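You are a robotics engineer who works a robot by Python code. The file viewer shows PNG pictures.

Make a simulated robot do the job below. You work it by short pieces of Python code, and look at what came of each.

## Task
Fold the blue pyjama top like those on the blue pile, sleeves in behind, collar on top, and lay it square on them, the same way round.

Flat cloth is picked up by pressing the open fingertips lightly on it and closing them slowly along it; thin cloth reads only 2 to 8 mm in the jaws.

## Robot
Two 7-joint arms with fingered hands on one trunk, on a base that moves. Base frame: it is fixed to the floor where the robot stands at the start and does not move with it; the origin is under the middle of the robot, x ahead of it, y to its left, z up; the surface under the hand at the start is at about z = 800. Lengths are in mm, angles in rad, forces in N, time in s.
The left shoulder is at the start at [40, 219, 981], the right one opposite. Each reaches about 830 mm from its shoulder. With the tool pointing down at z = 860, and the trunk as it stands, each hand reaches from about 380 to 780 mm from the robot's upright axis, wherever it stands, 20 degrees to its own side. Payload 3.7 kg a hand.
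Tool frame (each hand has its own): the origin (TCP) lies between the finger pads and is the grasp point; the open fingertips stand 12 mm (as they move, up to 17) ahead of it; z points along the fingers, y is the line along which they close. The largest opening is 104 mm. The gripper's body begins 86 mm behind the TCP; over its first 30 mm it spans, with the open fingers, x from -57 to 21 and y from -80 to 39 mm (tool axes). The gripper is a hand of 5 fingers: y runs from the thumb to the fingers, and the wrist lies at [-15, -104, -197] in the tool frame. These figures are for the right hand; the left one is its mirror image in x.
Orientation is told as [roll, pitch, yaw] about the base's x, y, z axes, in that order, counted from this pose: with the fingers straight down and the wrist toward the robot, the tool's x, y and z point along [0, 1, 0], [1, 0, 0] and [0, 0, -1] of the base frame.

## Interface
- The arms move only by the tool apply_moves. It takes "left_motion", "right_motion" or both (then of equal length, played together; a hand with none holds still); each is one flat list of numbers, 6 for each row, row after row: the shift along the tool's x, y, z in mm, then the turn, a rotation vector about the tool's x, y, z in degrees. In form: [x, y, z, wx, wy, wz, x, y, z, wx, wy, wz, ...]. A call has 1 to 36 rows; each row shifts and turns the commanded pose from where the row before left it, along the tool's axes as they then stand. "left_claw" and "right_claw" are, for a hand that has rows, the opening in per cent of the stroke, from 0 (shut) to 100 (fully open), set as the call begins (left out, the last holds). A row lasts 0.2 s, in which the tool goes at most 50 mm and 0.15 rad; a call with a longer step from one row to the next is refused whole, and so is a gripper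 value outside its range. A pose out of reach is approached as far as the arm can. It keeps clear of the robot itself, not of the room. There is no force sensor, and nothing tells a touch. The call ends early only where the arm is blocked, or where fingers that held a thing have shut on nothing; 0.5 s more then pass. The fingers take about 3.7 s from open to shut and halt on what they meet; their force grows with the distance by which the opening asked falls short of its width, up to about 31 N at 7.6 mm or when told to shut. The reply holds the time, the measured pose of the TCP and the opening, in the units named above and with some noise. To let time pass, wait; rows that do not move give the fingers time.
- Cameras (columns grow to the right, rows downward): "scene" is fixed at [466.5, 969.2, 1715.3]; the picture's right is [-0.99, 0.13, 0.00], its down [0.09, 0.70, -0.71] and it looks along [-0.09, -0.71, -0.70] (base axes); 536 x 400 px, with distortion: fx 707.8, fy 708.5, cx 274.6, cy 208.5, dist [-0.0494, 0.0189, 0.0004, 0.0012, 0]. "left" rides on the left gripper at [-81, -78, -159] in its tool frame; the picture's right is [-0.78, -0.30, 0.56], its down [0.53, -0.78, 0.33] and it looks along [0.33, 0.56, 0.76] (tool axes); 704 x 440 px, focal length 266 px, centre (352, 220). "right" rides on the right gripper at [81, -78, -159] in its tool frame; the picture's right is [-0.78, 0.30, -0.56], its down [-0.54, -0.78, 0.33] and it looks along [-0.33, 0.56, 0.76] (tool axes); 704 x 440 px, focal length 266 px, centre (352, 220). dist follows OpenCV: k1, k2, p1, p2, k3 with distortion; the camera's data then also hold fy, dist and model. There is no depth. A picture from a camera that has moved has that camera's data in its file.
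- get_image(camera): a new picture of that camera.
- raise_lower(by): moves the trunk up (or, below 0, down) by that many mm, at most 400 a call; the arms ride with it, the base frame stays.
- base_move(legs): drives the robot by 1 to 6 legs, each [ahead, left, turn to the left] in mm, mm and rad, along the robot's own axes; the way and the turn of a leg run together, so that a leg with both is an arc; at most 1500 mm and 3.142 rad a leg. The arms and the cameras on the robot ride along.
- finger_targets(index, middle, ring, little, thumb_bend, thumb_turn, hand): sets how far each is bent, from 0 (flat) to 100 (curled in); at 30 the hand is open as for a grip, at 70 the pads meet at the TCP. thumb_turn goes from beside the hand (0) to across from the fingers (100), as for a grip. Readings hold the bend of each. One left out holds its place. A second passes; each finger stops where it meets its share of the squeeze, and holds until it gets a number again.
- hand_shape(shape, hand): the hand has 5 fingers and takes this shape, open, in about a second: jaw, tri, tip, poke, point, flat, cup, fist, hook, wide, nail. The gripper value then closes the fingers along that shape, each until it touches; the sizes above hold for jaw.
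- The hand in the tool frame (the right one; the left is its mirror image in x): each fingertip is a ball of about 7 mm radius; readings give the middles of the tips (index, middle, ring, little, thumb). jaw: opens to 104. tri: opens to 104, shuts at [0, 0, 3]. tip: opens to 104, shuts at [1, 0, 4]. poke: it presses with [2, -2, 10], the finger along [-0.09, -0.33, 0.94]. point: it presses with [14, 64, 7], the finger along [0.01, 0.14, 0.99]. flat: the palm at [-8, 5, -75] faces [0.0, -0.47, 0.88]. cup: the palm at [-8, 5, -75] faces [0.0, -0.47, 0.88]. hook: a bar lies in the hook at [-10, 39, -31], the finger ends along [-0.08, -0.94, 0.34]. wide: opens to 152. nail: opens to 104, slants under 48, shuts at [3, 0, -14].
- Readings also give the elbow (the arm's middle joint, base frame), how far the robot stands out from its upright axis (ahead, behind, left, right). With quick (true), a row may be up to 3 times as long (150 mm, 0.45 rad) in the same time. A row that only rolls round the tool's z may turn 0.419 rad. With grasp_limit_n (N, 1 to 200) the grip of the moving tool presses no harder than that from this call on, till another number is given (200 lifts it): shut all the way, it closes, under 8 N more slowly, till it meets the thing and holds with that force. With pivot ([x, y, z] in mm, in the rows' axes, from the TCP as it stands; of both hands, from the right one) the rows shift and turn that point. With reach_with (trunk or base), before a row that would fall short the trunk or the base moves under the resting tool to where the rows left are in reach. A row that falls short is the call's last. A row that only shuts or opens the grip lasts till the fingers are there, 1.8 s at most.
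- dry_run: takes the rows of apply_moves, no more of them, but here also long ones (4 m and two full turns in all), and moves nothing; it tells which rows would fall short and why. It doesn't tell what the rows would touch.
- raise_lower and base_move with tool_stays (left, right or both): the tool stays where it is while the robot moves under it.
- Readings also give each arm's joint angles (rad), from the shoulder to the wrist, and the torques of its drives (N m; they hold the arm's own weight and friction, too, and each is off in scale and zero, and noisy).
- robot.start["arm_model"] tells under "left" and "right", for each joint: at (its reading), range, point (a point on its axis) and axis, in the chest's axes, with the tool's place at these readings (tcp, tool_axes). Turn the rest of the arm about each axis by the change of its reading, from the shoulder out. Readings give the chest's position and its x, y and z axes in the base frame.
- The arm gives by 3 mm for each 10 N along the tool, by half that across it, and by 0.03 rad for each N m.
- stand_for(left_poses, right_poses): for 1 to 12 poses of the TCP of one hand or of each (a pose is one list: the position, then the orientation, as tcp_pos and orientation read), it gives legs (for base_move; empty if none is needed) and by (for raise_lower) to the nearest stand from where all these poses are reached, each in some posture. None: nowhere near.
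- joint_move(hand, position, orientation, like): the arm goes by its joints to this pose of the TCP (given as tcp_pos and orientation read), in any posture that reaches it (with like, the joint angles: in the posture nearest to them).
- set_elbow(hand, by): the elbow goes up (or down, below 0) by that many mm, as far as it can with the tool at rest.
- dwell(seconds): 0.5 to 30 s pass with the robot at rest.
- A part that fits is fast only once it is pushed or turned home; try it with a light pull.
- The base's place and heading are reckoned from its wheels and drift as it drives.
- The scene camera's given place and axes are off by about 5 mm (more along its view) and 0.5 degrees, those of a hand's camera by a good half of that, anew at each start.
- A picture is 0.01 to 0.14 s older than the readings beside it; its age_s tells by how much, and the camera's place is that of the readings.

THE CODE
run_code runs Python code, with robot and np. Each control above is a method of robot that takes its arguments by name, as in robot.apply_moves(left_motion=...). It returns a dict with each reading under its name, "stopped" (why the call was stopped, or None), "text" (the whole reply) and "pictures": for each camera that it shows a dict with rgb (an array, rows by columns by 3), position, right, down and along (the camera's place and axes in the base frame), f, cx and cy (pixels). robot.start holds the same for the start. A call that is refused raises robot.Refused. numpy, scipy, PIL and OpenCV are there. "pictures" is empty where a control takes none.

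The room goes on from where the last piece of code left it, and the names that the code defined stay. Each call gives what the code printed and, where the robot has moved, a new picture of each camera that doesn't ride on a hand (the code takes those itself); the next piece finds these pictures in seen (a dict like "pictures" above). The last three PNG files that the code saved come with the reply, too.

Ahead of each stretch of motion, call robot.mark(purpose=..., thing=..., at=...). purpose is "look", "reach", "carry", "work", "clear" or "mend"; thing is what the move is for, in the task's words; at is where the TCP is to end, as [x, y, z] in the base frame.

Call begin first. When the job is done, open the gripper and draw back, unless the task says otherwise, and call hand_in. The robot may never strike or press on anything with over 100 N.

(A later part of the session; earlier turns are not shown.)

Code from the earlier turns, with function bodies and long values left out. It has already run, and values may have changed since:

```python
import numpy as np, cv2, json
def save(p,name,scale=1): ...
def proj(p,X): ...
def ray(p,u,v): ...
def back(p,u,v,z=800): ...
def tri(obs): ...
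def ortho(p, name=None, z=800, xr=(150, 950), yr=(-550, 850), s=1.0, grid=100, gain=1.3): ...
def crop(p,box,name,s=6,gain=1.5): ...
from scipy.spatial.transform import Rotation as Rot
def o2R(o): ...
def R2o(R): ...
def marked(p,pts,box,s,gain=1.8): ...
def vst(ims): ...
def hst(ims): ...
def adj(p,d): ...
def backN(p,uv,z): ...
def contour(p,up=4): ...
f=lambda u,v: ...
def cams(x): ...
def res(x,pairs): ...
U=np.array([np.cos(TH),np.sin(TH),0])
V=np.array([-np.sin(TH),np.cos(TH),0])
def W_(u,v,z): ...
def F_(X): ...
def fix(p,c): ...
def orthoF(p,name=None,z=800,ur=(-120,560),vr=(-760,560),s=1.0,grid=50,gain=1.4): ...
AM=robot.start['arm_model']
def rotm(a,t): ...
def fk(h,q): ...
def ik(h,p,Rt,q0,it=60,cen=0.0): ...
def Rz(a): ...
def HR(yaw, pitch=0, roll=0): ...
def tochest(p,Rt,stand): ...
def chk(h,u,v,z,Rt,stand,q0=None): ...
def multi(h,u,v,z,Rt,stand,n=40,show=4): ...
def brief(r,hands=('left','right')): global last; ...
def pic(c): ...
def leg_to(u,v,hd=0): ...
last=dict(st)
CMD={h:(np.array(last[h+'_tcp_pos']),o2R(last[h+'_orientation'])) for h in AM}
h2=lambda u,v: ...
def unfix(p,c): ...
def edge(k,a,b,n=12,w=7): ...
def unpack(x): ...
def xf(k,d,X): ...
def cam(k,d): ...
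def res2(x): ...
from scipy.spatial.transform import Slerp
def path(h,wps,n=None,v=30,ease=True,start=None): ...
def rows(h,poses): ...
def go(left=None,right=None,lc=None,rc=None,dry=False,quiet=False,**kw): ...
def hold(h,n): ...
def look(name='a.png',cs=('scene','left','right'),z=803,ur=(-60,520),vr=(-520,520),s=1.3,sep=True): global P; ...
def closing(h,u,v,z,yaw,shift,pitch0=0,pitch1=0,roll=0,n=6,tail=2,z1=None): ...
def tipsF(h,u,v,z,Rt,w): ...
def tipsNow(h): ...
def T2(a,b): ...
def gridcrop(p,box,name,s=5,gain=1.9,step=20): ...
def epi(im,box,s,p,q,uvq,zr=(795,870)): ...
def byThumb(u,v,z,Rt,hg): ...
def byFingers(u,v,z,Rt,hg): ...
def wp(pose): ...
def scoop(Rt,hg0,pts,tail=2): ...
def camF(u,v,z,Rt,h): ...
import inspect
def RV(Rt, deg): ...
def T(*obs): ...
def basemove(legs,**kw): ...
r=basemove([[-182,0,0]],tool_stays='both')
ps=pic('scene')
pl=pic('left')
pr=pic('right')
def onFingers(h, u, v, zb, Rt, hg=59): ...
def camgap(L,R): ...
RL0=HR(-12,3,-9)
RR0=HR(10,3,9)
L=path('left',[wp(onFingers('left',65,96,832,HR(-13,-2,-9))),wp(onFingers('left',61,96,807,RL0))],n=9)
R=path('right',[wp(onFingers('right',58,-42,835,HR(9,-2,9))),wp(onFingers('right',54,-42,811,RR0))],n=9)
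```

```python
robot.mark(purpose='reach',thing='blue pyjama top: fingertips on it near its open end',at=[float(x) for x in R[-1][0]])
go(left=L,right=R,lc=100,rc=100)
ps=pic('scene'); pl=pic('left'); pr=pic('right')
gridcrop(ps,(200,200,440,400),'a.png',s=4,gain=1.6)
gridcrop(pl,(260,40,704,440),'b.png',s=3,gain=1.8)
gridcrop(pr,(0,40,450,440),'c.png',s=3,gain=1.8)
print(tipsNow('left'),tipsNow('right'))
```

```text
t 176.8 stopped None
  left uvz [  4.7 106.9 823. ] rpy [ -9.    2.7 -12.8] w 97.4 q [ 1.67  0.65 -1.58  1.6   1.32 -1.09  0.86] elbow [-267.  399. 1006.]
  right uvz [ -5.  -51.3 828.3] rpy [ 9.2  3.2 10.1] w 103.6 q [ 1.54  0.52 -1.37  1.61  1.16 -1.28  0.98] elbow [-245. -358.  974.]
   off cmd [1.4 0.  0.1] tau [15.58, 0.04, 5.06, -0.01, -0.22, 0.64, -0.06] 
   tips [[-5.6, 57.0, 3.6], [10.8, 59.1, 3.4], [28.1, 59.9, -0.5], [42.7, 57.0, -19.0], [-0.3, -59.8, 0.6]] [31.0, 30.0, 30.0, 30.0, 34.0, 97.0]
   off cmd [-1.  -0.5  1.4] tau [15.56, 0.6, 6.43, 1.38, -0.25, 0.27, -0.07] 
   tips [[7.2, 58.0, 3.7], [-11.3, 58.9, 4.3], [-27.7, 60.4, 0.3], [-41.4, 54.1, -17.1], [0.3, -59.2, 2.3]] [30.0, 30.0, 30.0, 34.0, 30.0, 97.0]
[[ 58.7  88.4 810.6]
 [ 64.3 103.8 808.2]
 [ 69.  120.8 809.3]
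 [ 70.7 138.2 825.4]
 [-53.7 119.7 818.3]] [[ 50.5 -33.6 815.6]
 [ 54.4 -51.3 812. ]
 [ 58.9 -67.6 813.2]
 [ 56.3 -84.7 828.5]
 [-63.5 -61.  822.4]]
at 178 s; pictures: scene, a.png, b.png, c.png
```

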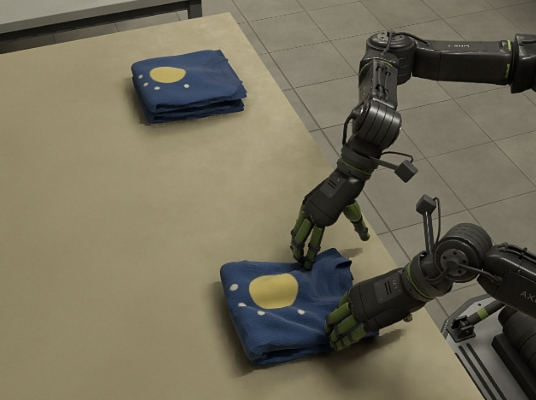

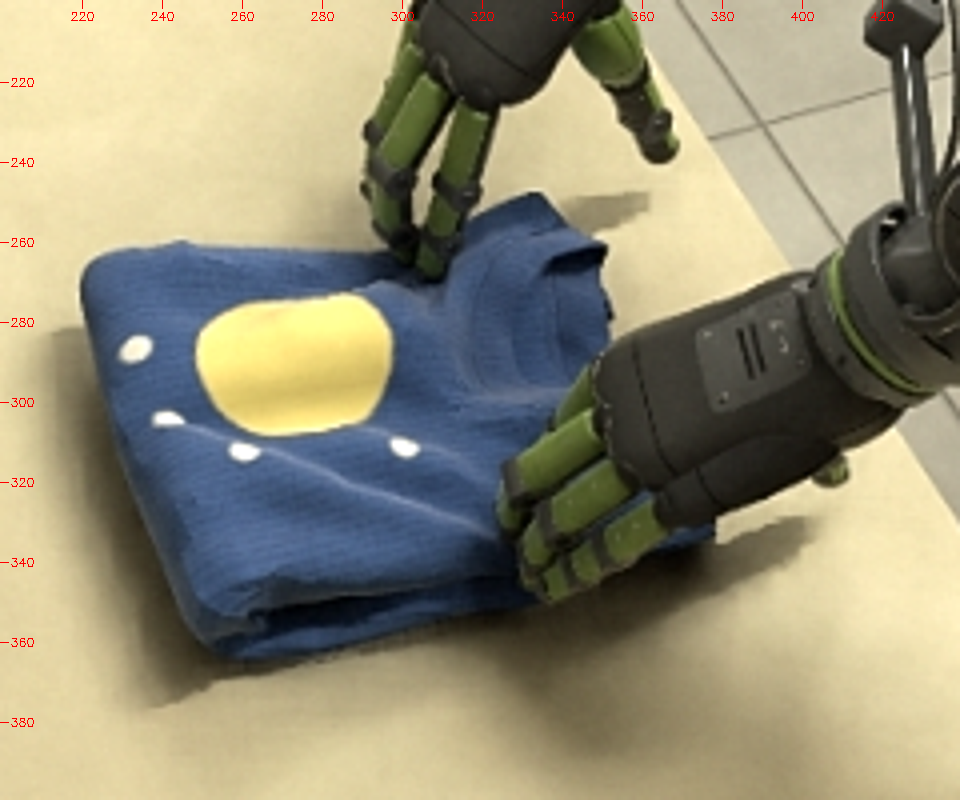

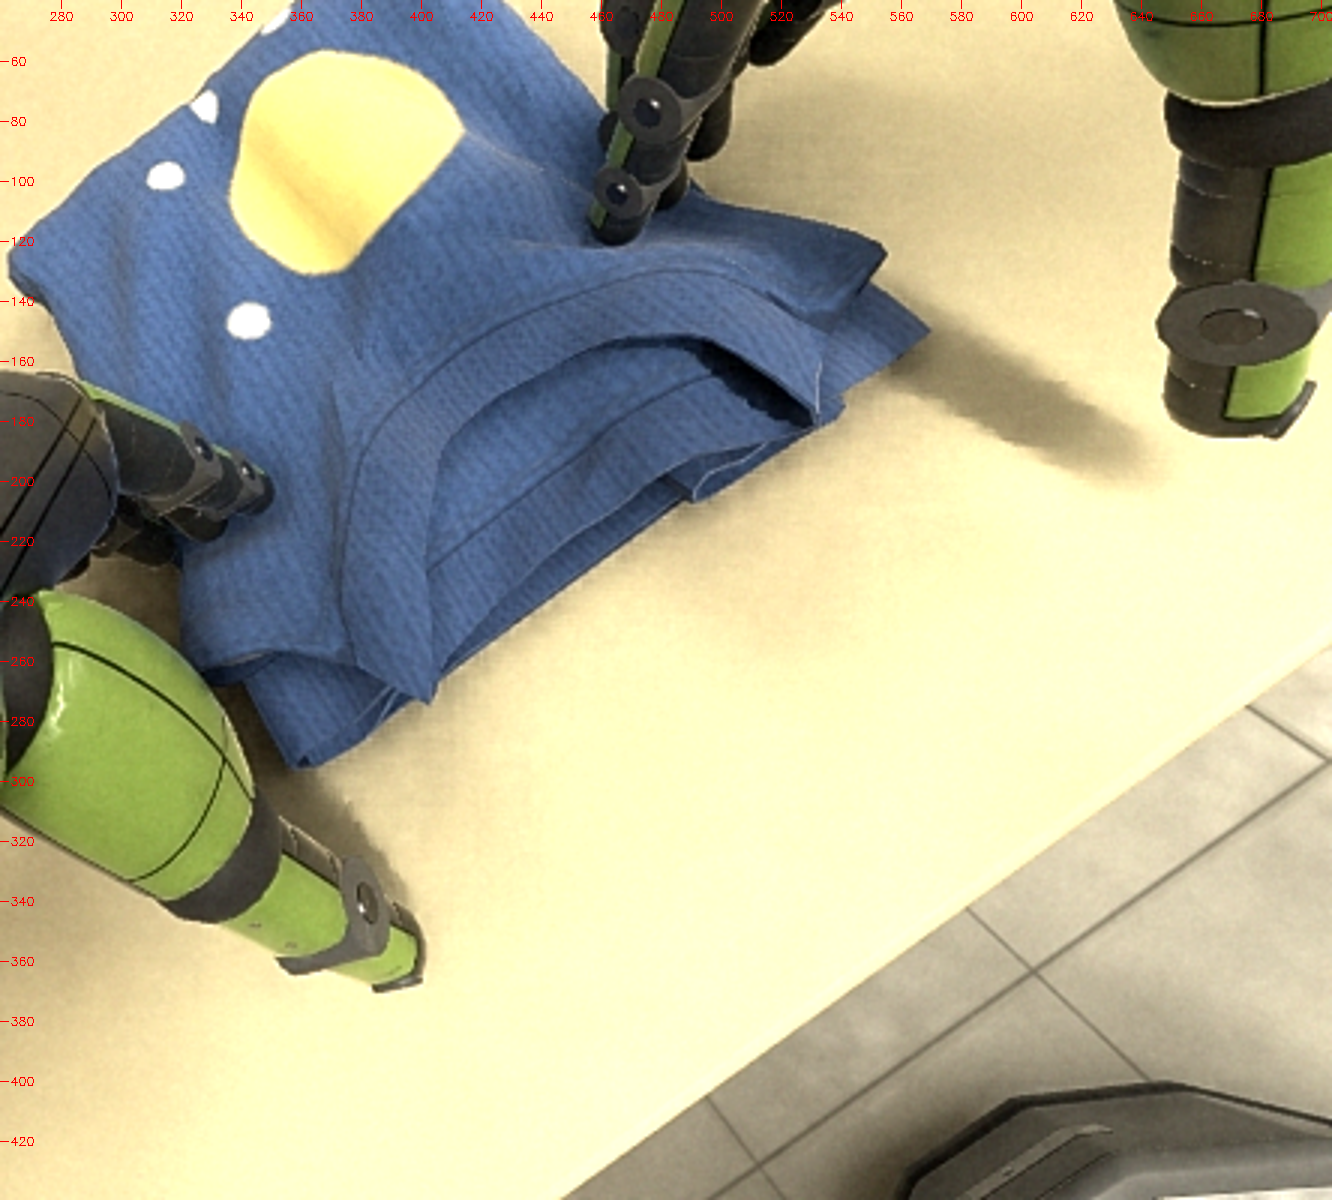

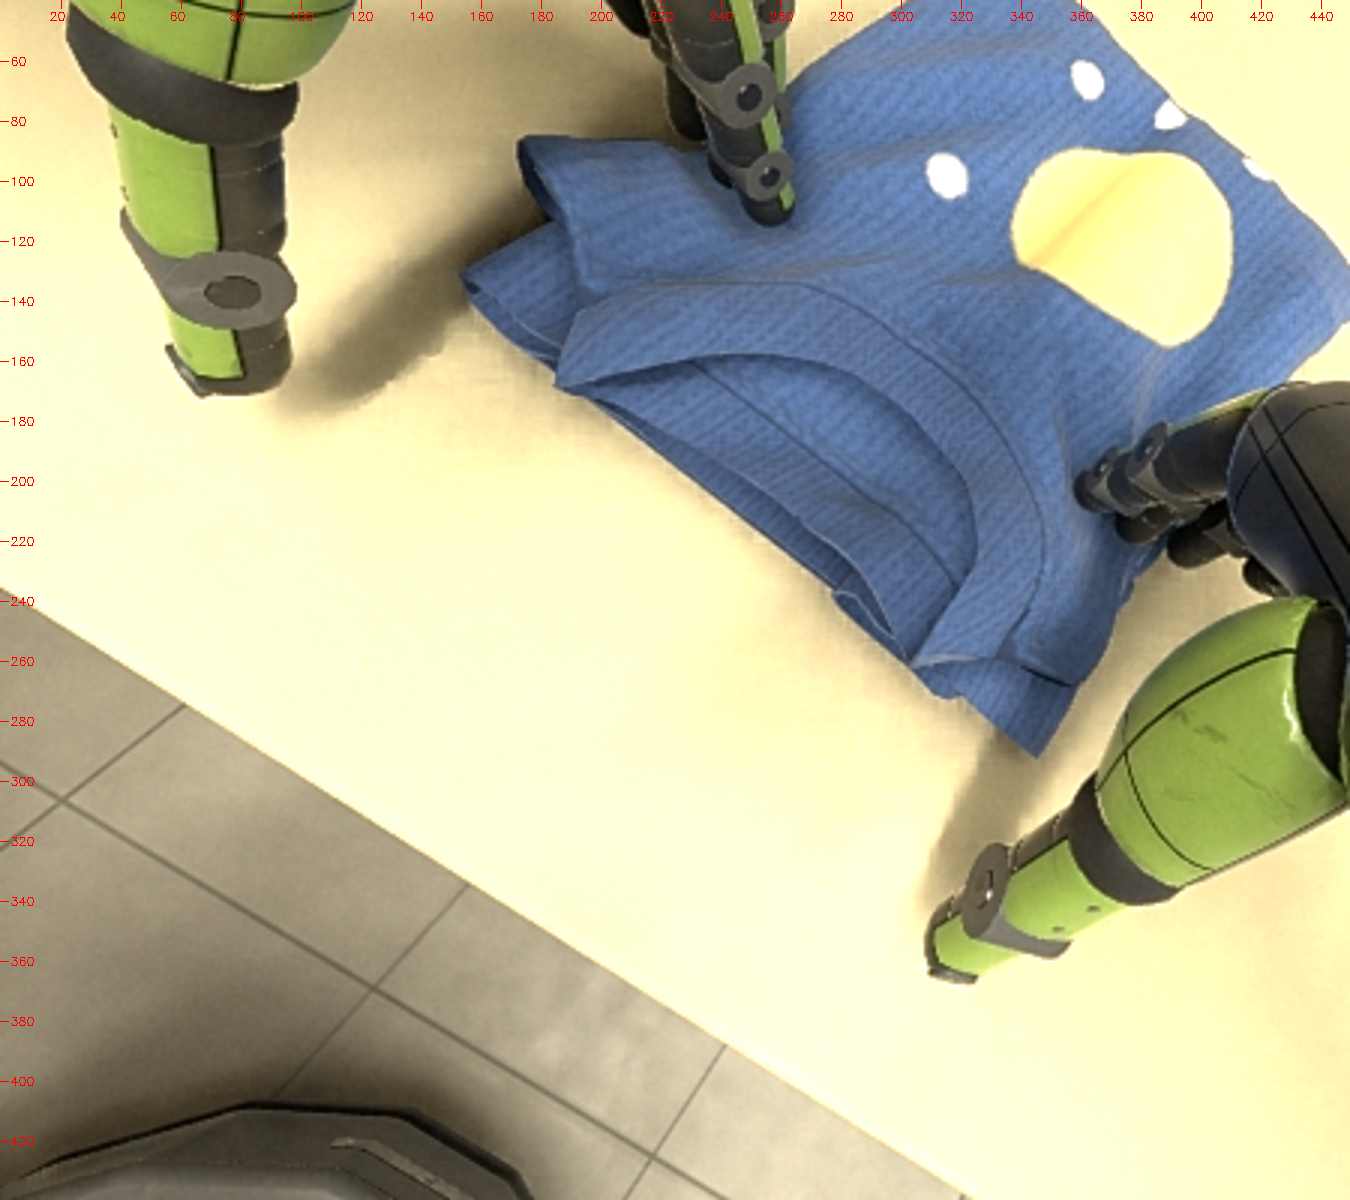

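```python
for p,pts,z in ((pl,[(448,438),(582,342),(700,258)],797),(pr,[(1,237),(155,333),(321,438)],801)):
    print([F_(back(p,*q,z)).round(1).tolist() for q in pts])
print('hem L',T((pl,360,295),(pr,153,131)),F_(back(pl,360,295,803)).round(1))
print('hem R',T((pl,569,150),(pr,345,291)),F_(back(pr,345,291,805)).round(1))
L=path('left',[wp(onFingers('left',60,96,803,RL0))],n=2)
R=path('right',[wp(onFingers('right',53,-42,807,RR0))],n=2)
go(left=L,right=R)
print(tipsNow('left'),tipsNow('right'))
```

```text
[[-103.9, 123.6, 797.0], [-103.7, 31.3, 797.0], [-103.6, -42.0, 797.0]]
[[-103.9, 120.8, 801.0], [-102.7, 25.0, 801.0], [-101.9, -96.8, 801.0]]
hem L (array([ -8.3, 119. , 813.2]), [array([-1.2, -2.1]), array([-2. ,  1.5])]) [ -6.3 121.7 803. ]
hem R (array([-11.4, -65.8, 787.3]), [array([-2.2, -2.4]), array([-1.8,  2.1])]) [-15.2 -61.5 805. ]
t 181.9 stopped None
  left uvz [  4.5 107.3 820.1] rpy [ -8.9   2.4 -12.8] w 97.4 q [ 1.66  0.66 -1.58  1.61  1.32 -1.08  0.86] elbow [-266.  399. 1004.]
  right uvz [ -5.9 -51.7 824.7] rpy [ 9.2  3.1 10.1] w 103.0 q [ 1.53  0.52 -1.37  1.61  1.15 -1.27  0.99] elbow [-245. -358.  972.]
   off cmd [2.2 0.5 1.2] tau [14.45, 0.41, 4.48, 0.26, -0.17, 0.4, -0.09] 
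   tips [[-5.6, 57.0, 3.6], [10.8, 59.1, 3.4], [28.1, 59.9, -0.5], [42.7, 57.0, -19.0], [-0.3, -59.8, 0.6]] [31.0, 30.0, 30.0, 30.0, 34.0, 97.0]
   off cmd [-0.8 -0.9  1.8] tau [14.95, 0.79, 6.17, 1.03, -0.1, 0.13, -0.12] 
   tips [[7.2, 58.0, 3.7], [-11.5, 58.7, 2.3], [-27.7, 60.4, 0.3], [-41.4, 54.1, -17.1], [0.3, -59.2, 2.3]] [30.0, 30.0, 30.0, 33.0, 30.0, 97.0]
[[ 58.5  88.8 808. ]
 [ 64.1 104.1 805.6]
 [ 68.8 121.2 806.7]
 [ 70.5 138.6 822.8]
 [-53.9 120.2 815.1]] [[ 49.7 -34.  812.1]
 [ 53.6 -52.3 810.4]
 [ 58.1 -68.1 809.7]
 [ 55.5 -85.1 825.1]
 [-64.3 -61.5 818.7]]
at 182 s; pictures: scene
```

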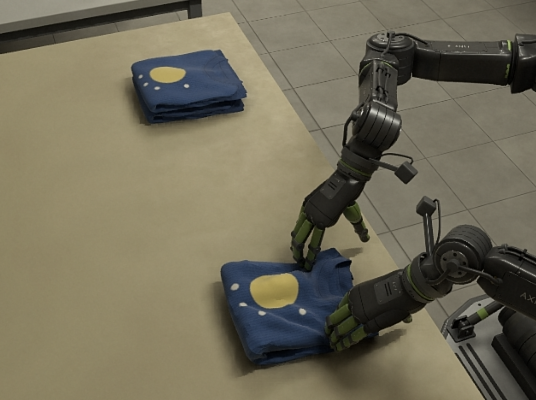

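```python
robot.mark(purpose='work',thing='blue pyjama top: slide its open end over the table edge',at=[float(x) for x in W_(-118,-42,760)])
L=path('left',[wp(onFingers('left',-6,96,802.5,RL0))],n=7)
R=path('right',[wp(onFingers('right',-9,-42,806,RR0))],n=7)
go(left=L,right=R)
ps=pic('scene'); pl=pic('left'); pr=pic('right')
gridcrop(ps,(240,180,480,400),'a.png',s=4,gain=1.6)
gridcrop(pl,(240,0,704,400),'b.png',s=2,gain=1.8)
gridcrop(pr,(0,0,470,400),'c.png',s=2,gain=1.8)
print(tipsNow('left'),tipsNow('right'))
```

```text
t 184.2 stopped None
  left uvz [-62.6 107.5 819.1] rpy [ -8.9   2.5 -12.7] w 95.5 q [ 1.7   0.78 -1.61  1.91  1.25 -1.12  1.06] elbow [-290.  429. 1010.]
  right uvz [-67.6 -51.3 824.2] rpy [ 9.2  3.  10. ] w 101.1 q [ 1.54  0.61 -1.4   1.88  1.13 -1.33  1.17] elbow [-259. -384.  976.]
   off cmd [1.1 0.7 0.7] tau [12.92, -0.77, 4.05, -0.19, 0.13, 0.16, -0.12] 
   tips [[-5.8, 58.9, 2.3], [11.1, 60.2, 3.8], [28.1, 59.9, -0.5], [42.7, 57.0, -19.0], [-0.3, -59.8, 0.6]] [31.0, 30.0, 30.0, 30.0, 34.0, 97.0]
   off cmd [-0.5 -0.5  2.3] tau [13.23, 0.99, 5.79, 1.09, 0.01, -0.05, -0.08] 
   tips [[5.4, 57.6, 3.6], [-12.5, 59.3, 4.3], [-27.7, 60.4, 0.3], [-41.8, 54.1, -17.7], [0.3, -59.2, 2.3]] [32.0, 30.0, 30.0, 33.0, 30.0, 97.0]
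[[  -6.6   88.7  808.1]
 [  -1.9  104.5  804. ]
 [   1.7  121.6  805.6]
 [   3.4  138.9  821.8]
 [-121.   120.3  814.2]] [[ -12.1  -35.5  811.5]
 [  -7.6  -52.5  807.9]
 [  -3.7  -67.7  809.3]
 [  -6.2  -85.2  825.1]
 [-126.   -60.9  818.1]]
at 185 s; pictures: scene, a.png, b.png, c.png
```

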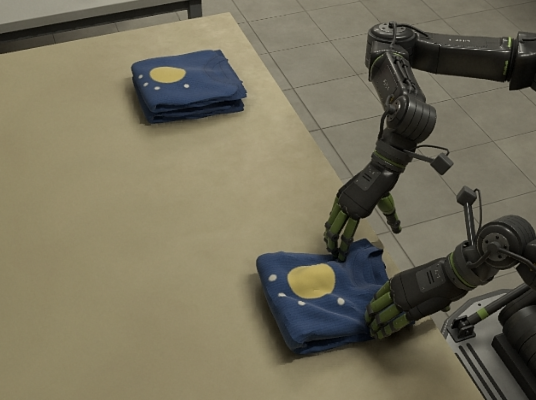

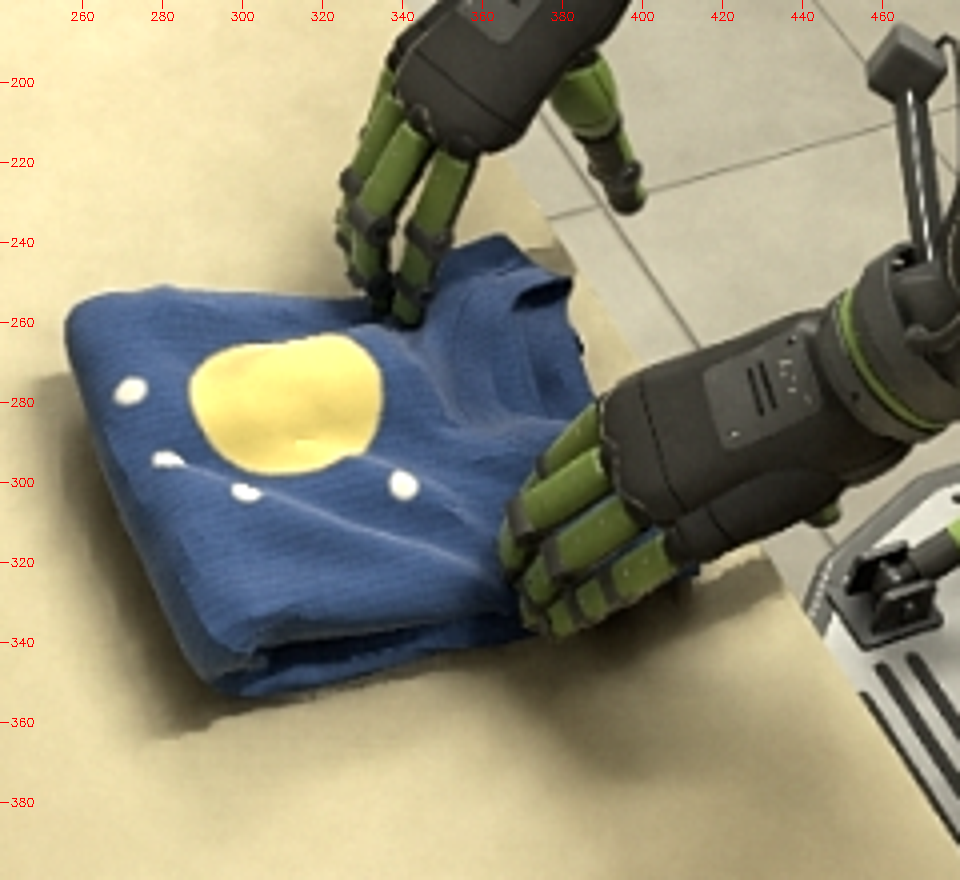

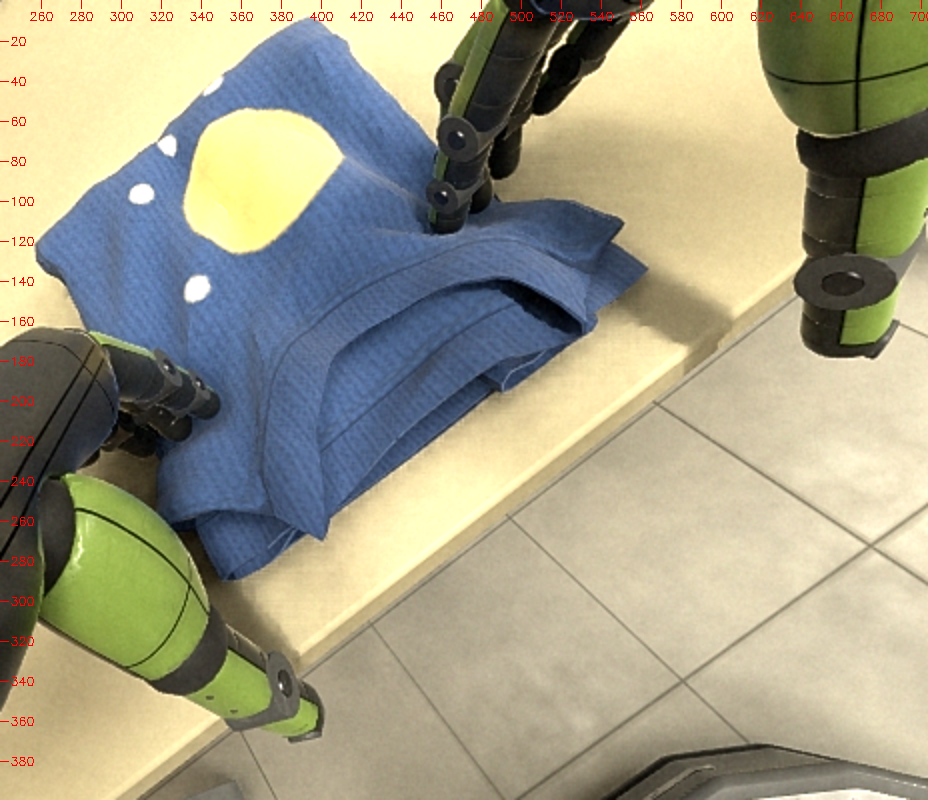

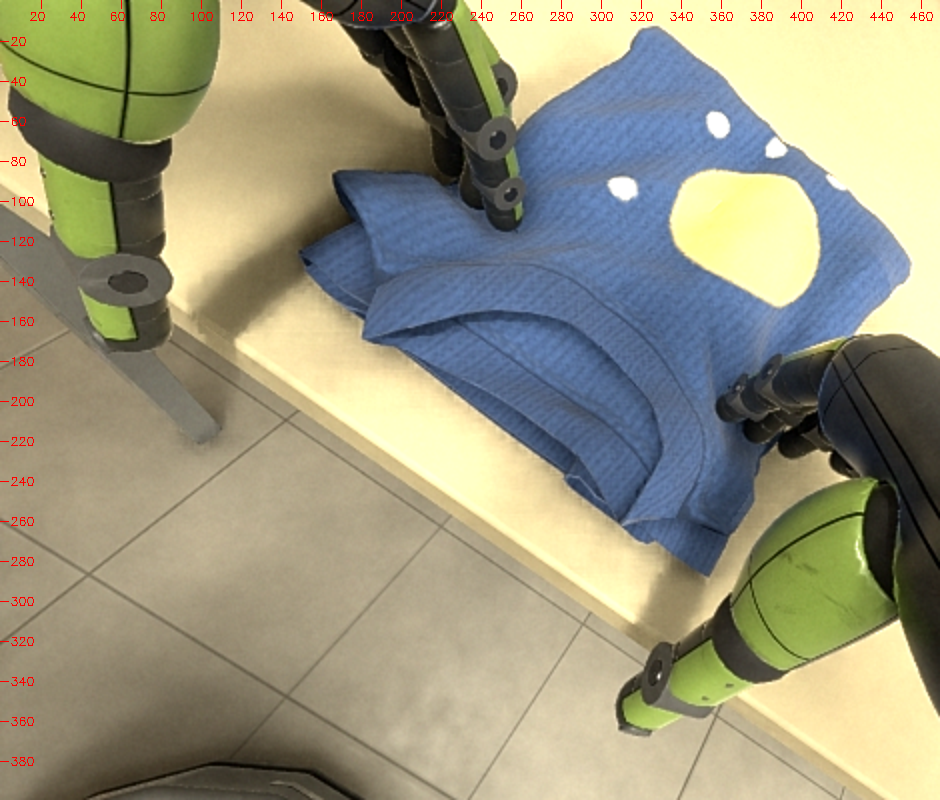

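```python
print('hem L',F_(back(pl,353,289,803)).round(1),'hem R',F_(back(pr,353,287,805)).round(1))
GL=HR(-15,-78,0); GR=HR(15,-78,0)
def slide(h,u0,u1,v,z0,z1,Ra,Rb,n):
    sl=Slerp([0,1],Rot.from_matrix([Ra,Rb])); t=np.arange(1,n+1)/n; t=t-0.4*np.sin(2*np.pi*t)/(2*np.pi)
    return [onFingers(h,u0+(u1-u0)*f,v,z0+(z1-z0)*f,sl(min(f,1)).as_matrix()) for f in t]
L=slide('left',-6,-100,96,802.5,801.5,RL0,GL,16); R=slide('right',-9,-100,-42,806,804.5,RR0,GR,16)
print(camgap(L,R))
for a,b in list(zip(L,R))[::3]: print(tipsF('left',*wp(a),104)[[0,1,2,3,4]].tolist(),tipsF('right',*wp(b),104)[[0,1,2,3,4]].tolist())
go(left=L,right=R,dry=True)
print(F_(L[-1][0]),F_(R[-1][0]))
```

```text
hem L [-67.7 123.3 803. ] hem R [-72.8 -64.9 805. ]
[79. 81. 83. 86. 88. 89. 90. 90. 90. 88. 86. 83. 81. 78. 76. 74.]
[[-11.4, 87.7, 805.1], [-7.8, 104.1, 802.5], [-3.3, 120.0, 804.0], [2.4, 136.8, 813.6], [-125.9, 118.9, 804.8]] [[-14.0, -33.7, 808.6], [-11.0, -50.2, 805.9], [-7.0, -66.2, 807.4], [-1.9, -83.2, 817.0], [-129.5, -61.0, 808.3]]
[[-25.4, 87.7, 804.6], [-21.5, 104.1, 802.3], [-17.5, 120.0, 804.2], [-14.0, 137.2, 814.3], [-137.6, 117.4, 779.8]] [[-27.6, -33.7, 808.1], [-24.1, -50.2, 805.7], [-20.6, -66.2, 807.6], [-17.7, -83.5, 817.6], [-140.6, -60.0, 783.2]]
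[[-46.8, 87.7, 803.8], [-42.5, 104.1, 802.1], [-39.4, 120.2, 804.4], [-39.4, 137.8, 814.2], [-145.8, 113.8, 743.9]] [[-48.4, -33.7, 807.2], [-44.4, -50.1, 805.4], [-41.7, -66.3, 807.6], [-42.0, -84.0, 817.3], [-148.0, -57.3, 747.2]]
[[-70.9, 87.7, 802.8], [-66.4, 104.1, 801.8], [-64.5, 120.3, 804.2], [-68.0, 138.4, 812.4], [-142.6, 108.3, 710.5]] [[-71.8, -33.7, 806.1], [-67.5, -50.1, 805.0], [-65.7, -66.4, 807.2], [-69.5, -84.5, 815.4], [-143.8, -52.9, 713.8]]
[[-89.8, 87.7, 802.0], [-85.2, 104.1, 801.6], [-84.2, 120.4, 803.7], [-90.1, 138.8, 809.9], [-133.1, 103.3, 692.7]] [[-90.1, -33.7, 805.1], [-85.7, -50.1, 804.7], [-84.7, -66.5, 806.7], [-90.6, -84.8, 812.8], [-133.5, -48.8, 695.7]]
[[-101.8, 87.7, 801.5], [-97.4, 104.1, 801.5], [-96.8, 120.5, 803.3], [-103.8, 138.9, 807.8], [-124.9, 100.1, 685.8]] [[-101.8, -33.7, 804.5], [-97.4, -50.1, 804.5], [-96.8, -66.5, 806.3], [-103.8, -84.9, 810.8], [-124.9, -46.1, 688.8]]
16 {'left': (np.float64(8.4), np.float64(0.123)), 'right': (np.float64(8.3), np.float64(0.123))} every row is in reach
left fingertips at the last pose, as now bent (base frame): [[121.0, 292.0, 809.0], [124.0, 309.0, 809.0], [121.0, 326.0, 810.0], [103.0, 342.0, 811.0], [96.0, 299.0, 693.0]]
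right fingertips at the last pose, as now bent (base frame): [[146.0, 171.0, 812.0], [155.0, 157.0, 813.0], [159.0, 140.0, 815.0], [149.0, 119.0, 813.0], [126.0, 155.0, 698.0]]
[-116.039   97.709  751.663] [-116.039  -43.709  754.663]
at 187 s; pictures: scene
```

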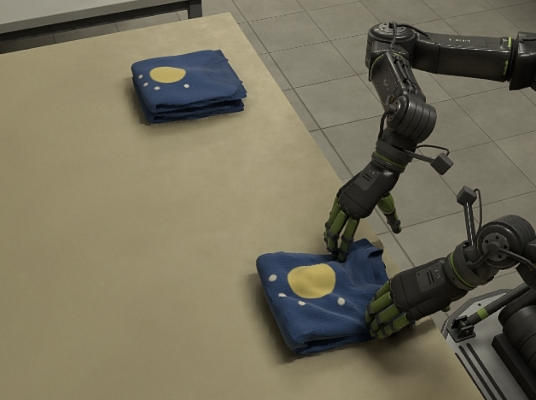

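```python
go(left=L,right=R)
ps=pic('scene'); pl=pic('left'); pr=pic('right')
gridcrop(ps,(280,160,536,400),'a.png',s=4,gain=1.6)
gridcrop(pl,(200,0,704,440),'b.png',s=2,gain=1.8)
gridcrop(pr,(0,0,504,440),'c.png',s=2,gain=1.8)
print(tipsNow('left'),tipsNow('right'))
```

```text
t 192.9 stopped None
  left uvz [-115.6   98.6  756.5] rpy [ -1.7 -78.6 -13.5] w 95.5 q [ 0.85  0.78 -1.84  2.02 -1.4  -1.45  2.08] elbow [-353.  432.  819.]
  right uvz [-120.5  -43.3  759. ] rpy [  1.7 -78.6  13.3] w 101.6 q [ 0.88  0.62 -1.87  1.99 -1.34 -1.52  1.97] elbow [-327. -386.  804.]
   off cmd [0.4 0.9 4.8] tau [5.18, 2.69, 0.83, 1.78, 0.55, 0.64, -0.15] 
   tips [[-5.3, 55.3, 3.3], [11.1, 58.7, 2.6], [28.1, 59.9, -0.5], [42.7, 57.0, -19.0], [-0.3, -59.8, 0.6]] [32.0, 30.0, 30.0, 30.0, 34.0, 97.0]
   off cmd [-4.5  0.4  4.3] tau [7.94, 1.89, 3.01, 3.41, 0.16, -0.28, -0.14] 
   tips [[5.9, 52.6, 3.4], [-10.8, 59.3, 5.1], [-27.7, 60.4, 0.3], [-43.3, 54.7, -18.0], [0.3, -59.2, 2.3]] [34.0, 30.0, 30.0, 32.0, 30.0, 97.0]
[[-103.3   90.1  803.1]
 [ -99.   105.9  806.5]
 [ -97.3  123.1  808.2]
 [-111.5  142.1  808.9]
 [-126.6  100.9  690.8]] [[-108.7  -34.4  802.9]
 [-101.5  -49.8  809.1]
 [-101.4  -67.3  811. ]
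 [-115.8  -87.2  808.9]
 [-129.8  -45.1  693.5]]
at 194 s; pictures: scene, a.png, b.png, c.png
```

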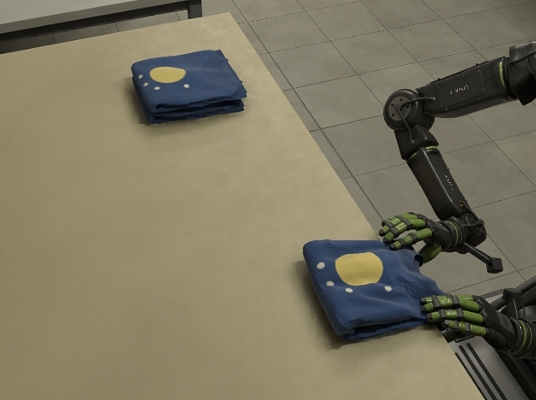

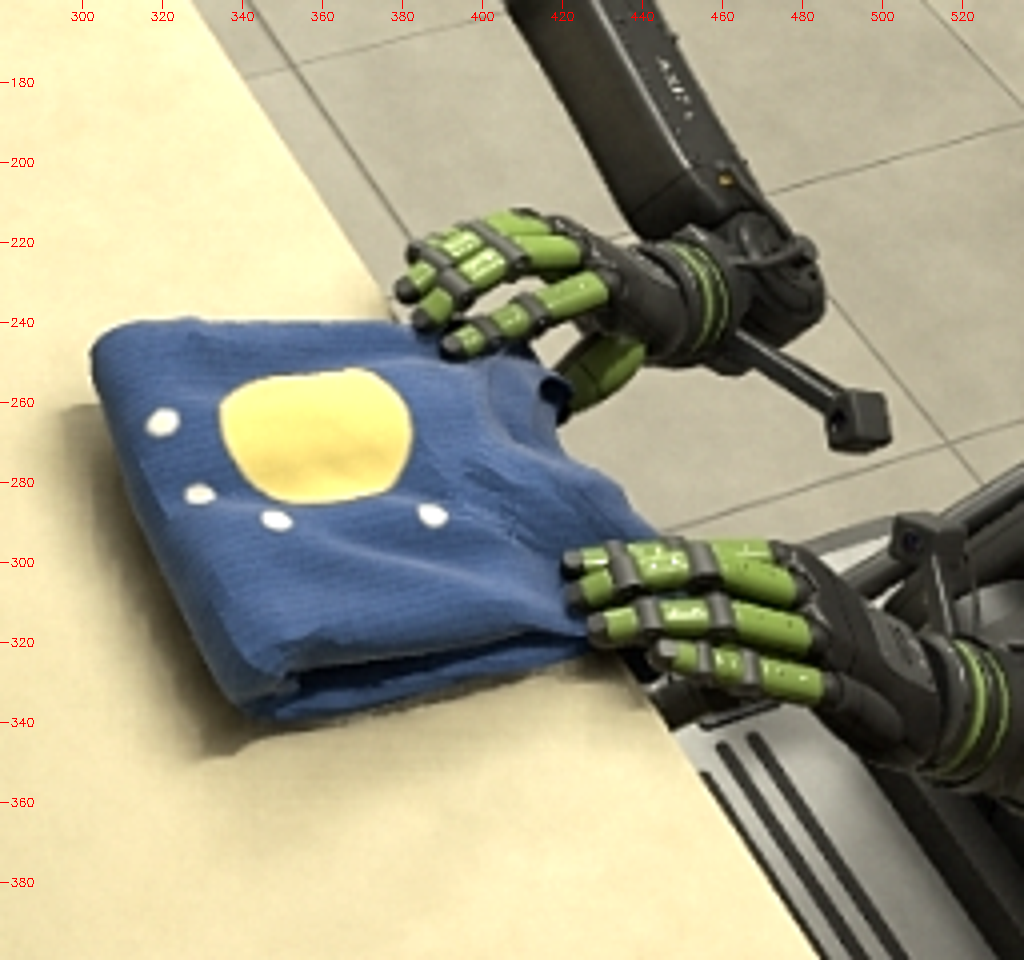

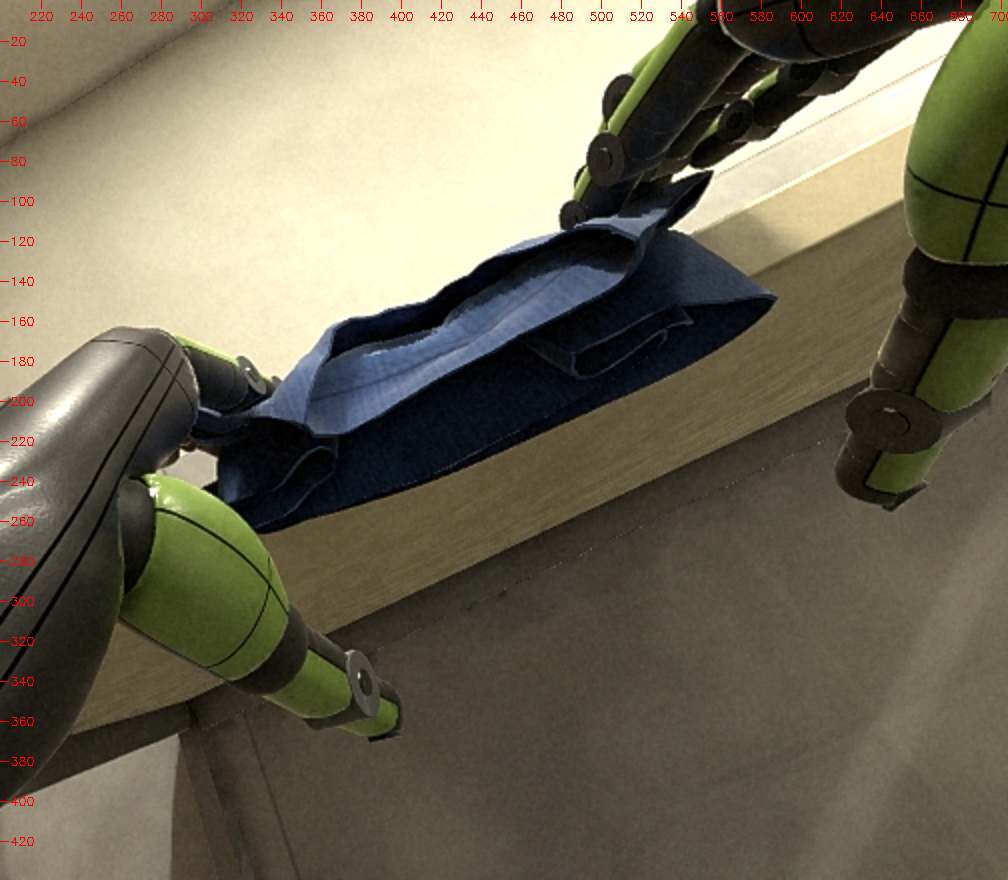

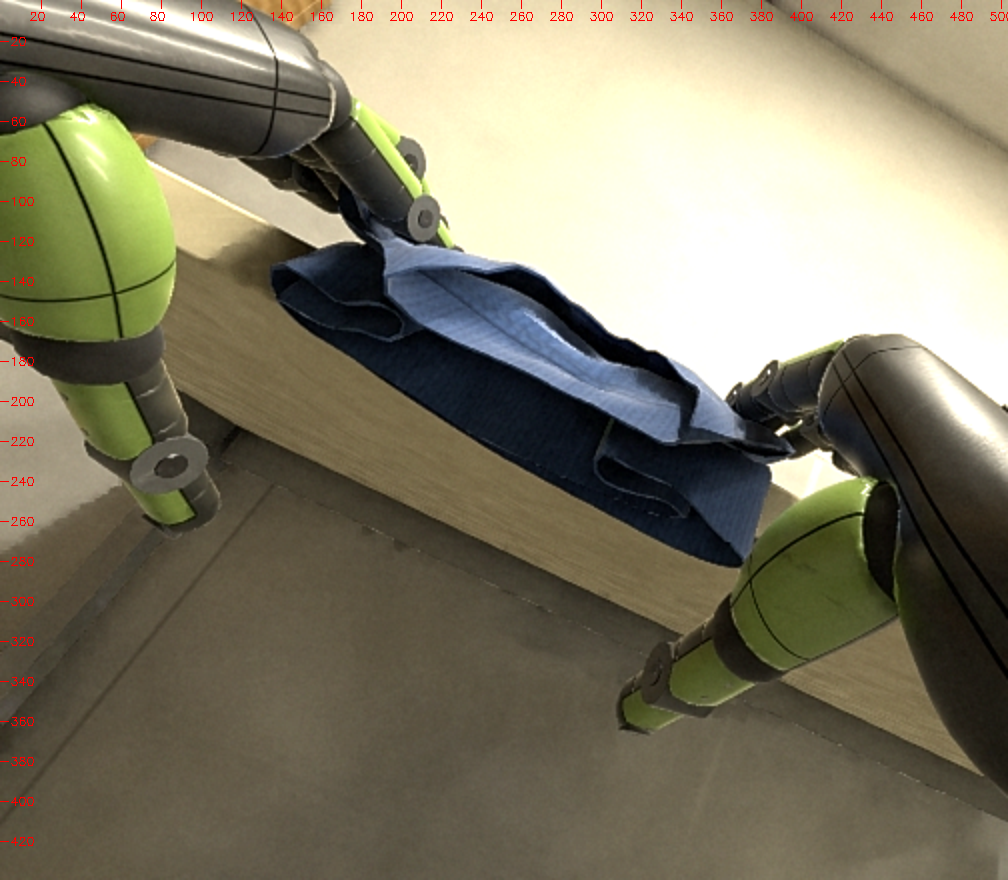

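```python
gridcrop(pl,(270,60,620,300),'a.png',s=4,gain=2.6)
gridcrop(pr,(100,70,440,310),'b.png',s=4,gain=2.6)
print('hem L',T((pl,326,266),(pr,136,147)))
print('hem R',T((pl,588,148),(pr,370,282)))
print('collar L',T((pl,351,216),(pr,191,148)))
print('collar R',T((pl,520,131),(pr,338,221)))
print('flap R',T((pl,487,188),(pr,297,237)))
print('flap L',T((pl,366,236),(pr,203,168)))
print('shoulder R',T((pl,555,85),(pr,396,226)))
# table edge: intersect rays with the plane z = table top / bottom
for p,pts in ((pl,[(560,110),(650,64)]),(pr,[(80,83),(150,120)])):
    for q in pts:
        d=ray(p,*q); o=F_(p['position']); dd=np.array([d@U,d@V,d[2]])
        print(o.round(),[(o+dd*(u-o[0])/dd[0]).round(1).tolist() for u in (-106,-103,-100)])
```

```text
hem L (array([-140. ,  113.3,  760.7]), [array([-0.3, -0.5]), array([-0.3,  0.6])])
hem R (array([-140.1,  -54.6,  751.9]), [array([-0.6, -0.7]), array([-0.3,  0.7])])
collar L (array([-151. ,   83. ,  775.6]), [array([2.3, 3.2]), array([ 1.3, -3.8])])
collar R (array([-167.6,  -16.1,  768.9]), [array([-0.4, -0.5]), array([-0.2,  0.5])])
flap R (array([-136. ,    1.7,  758.3]), [array([0.3, 0.5]), array([ 0.2, -0.5])])
flap L (array([-122.1,   83.1,  773.4]), [array([-0.9, -1.7]), array([-0.9,  1.7])])
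shoulder R (array([-160.7,  -51. ,  786.8]), [array([-0.6, -1. ]), array([-0.4,  0.9])])
[-301.   68.  711.] [[-106.0, -85.9, 794.9], [-103.0, -88.2, 796.2], [-100.0, -90.6, 797.5]]
[-301.   68.  711.] [[-106.0, -152.1, 793.8], [-103.0, -155.5, 795.1], [-100.0, -158.9, 796.3]]
[-310.   -8.  713.] [[-106.0, 199.4, 794.7], [-103.0, 202.5, 795.9], [-100.0, 205.5, 797.1]]
[-310.   -8.  713.] [[-106.0, 144.4, 794.7], [-103.0, 146.7, 795.9], [-100.0, 148.9, 797.1]]
at 194 s; pictures: a.png, b.png
```

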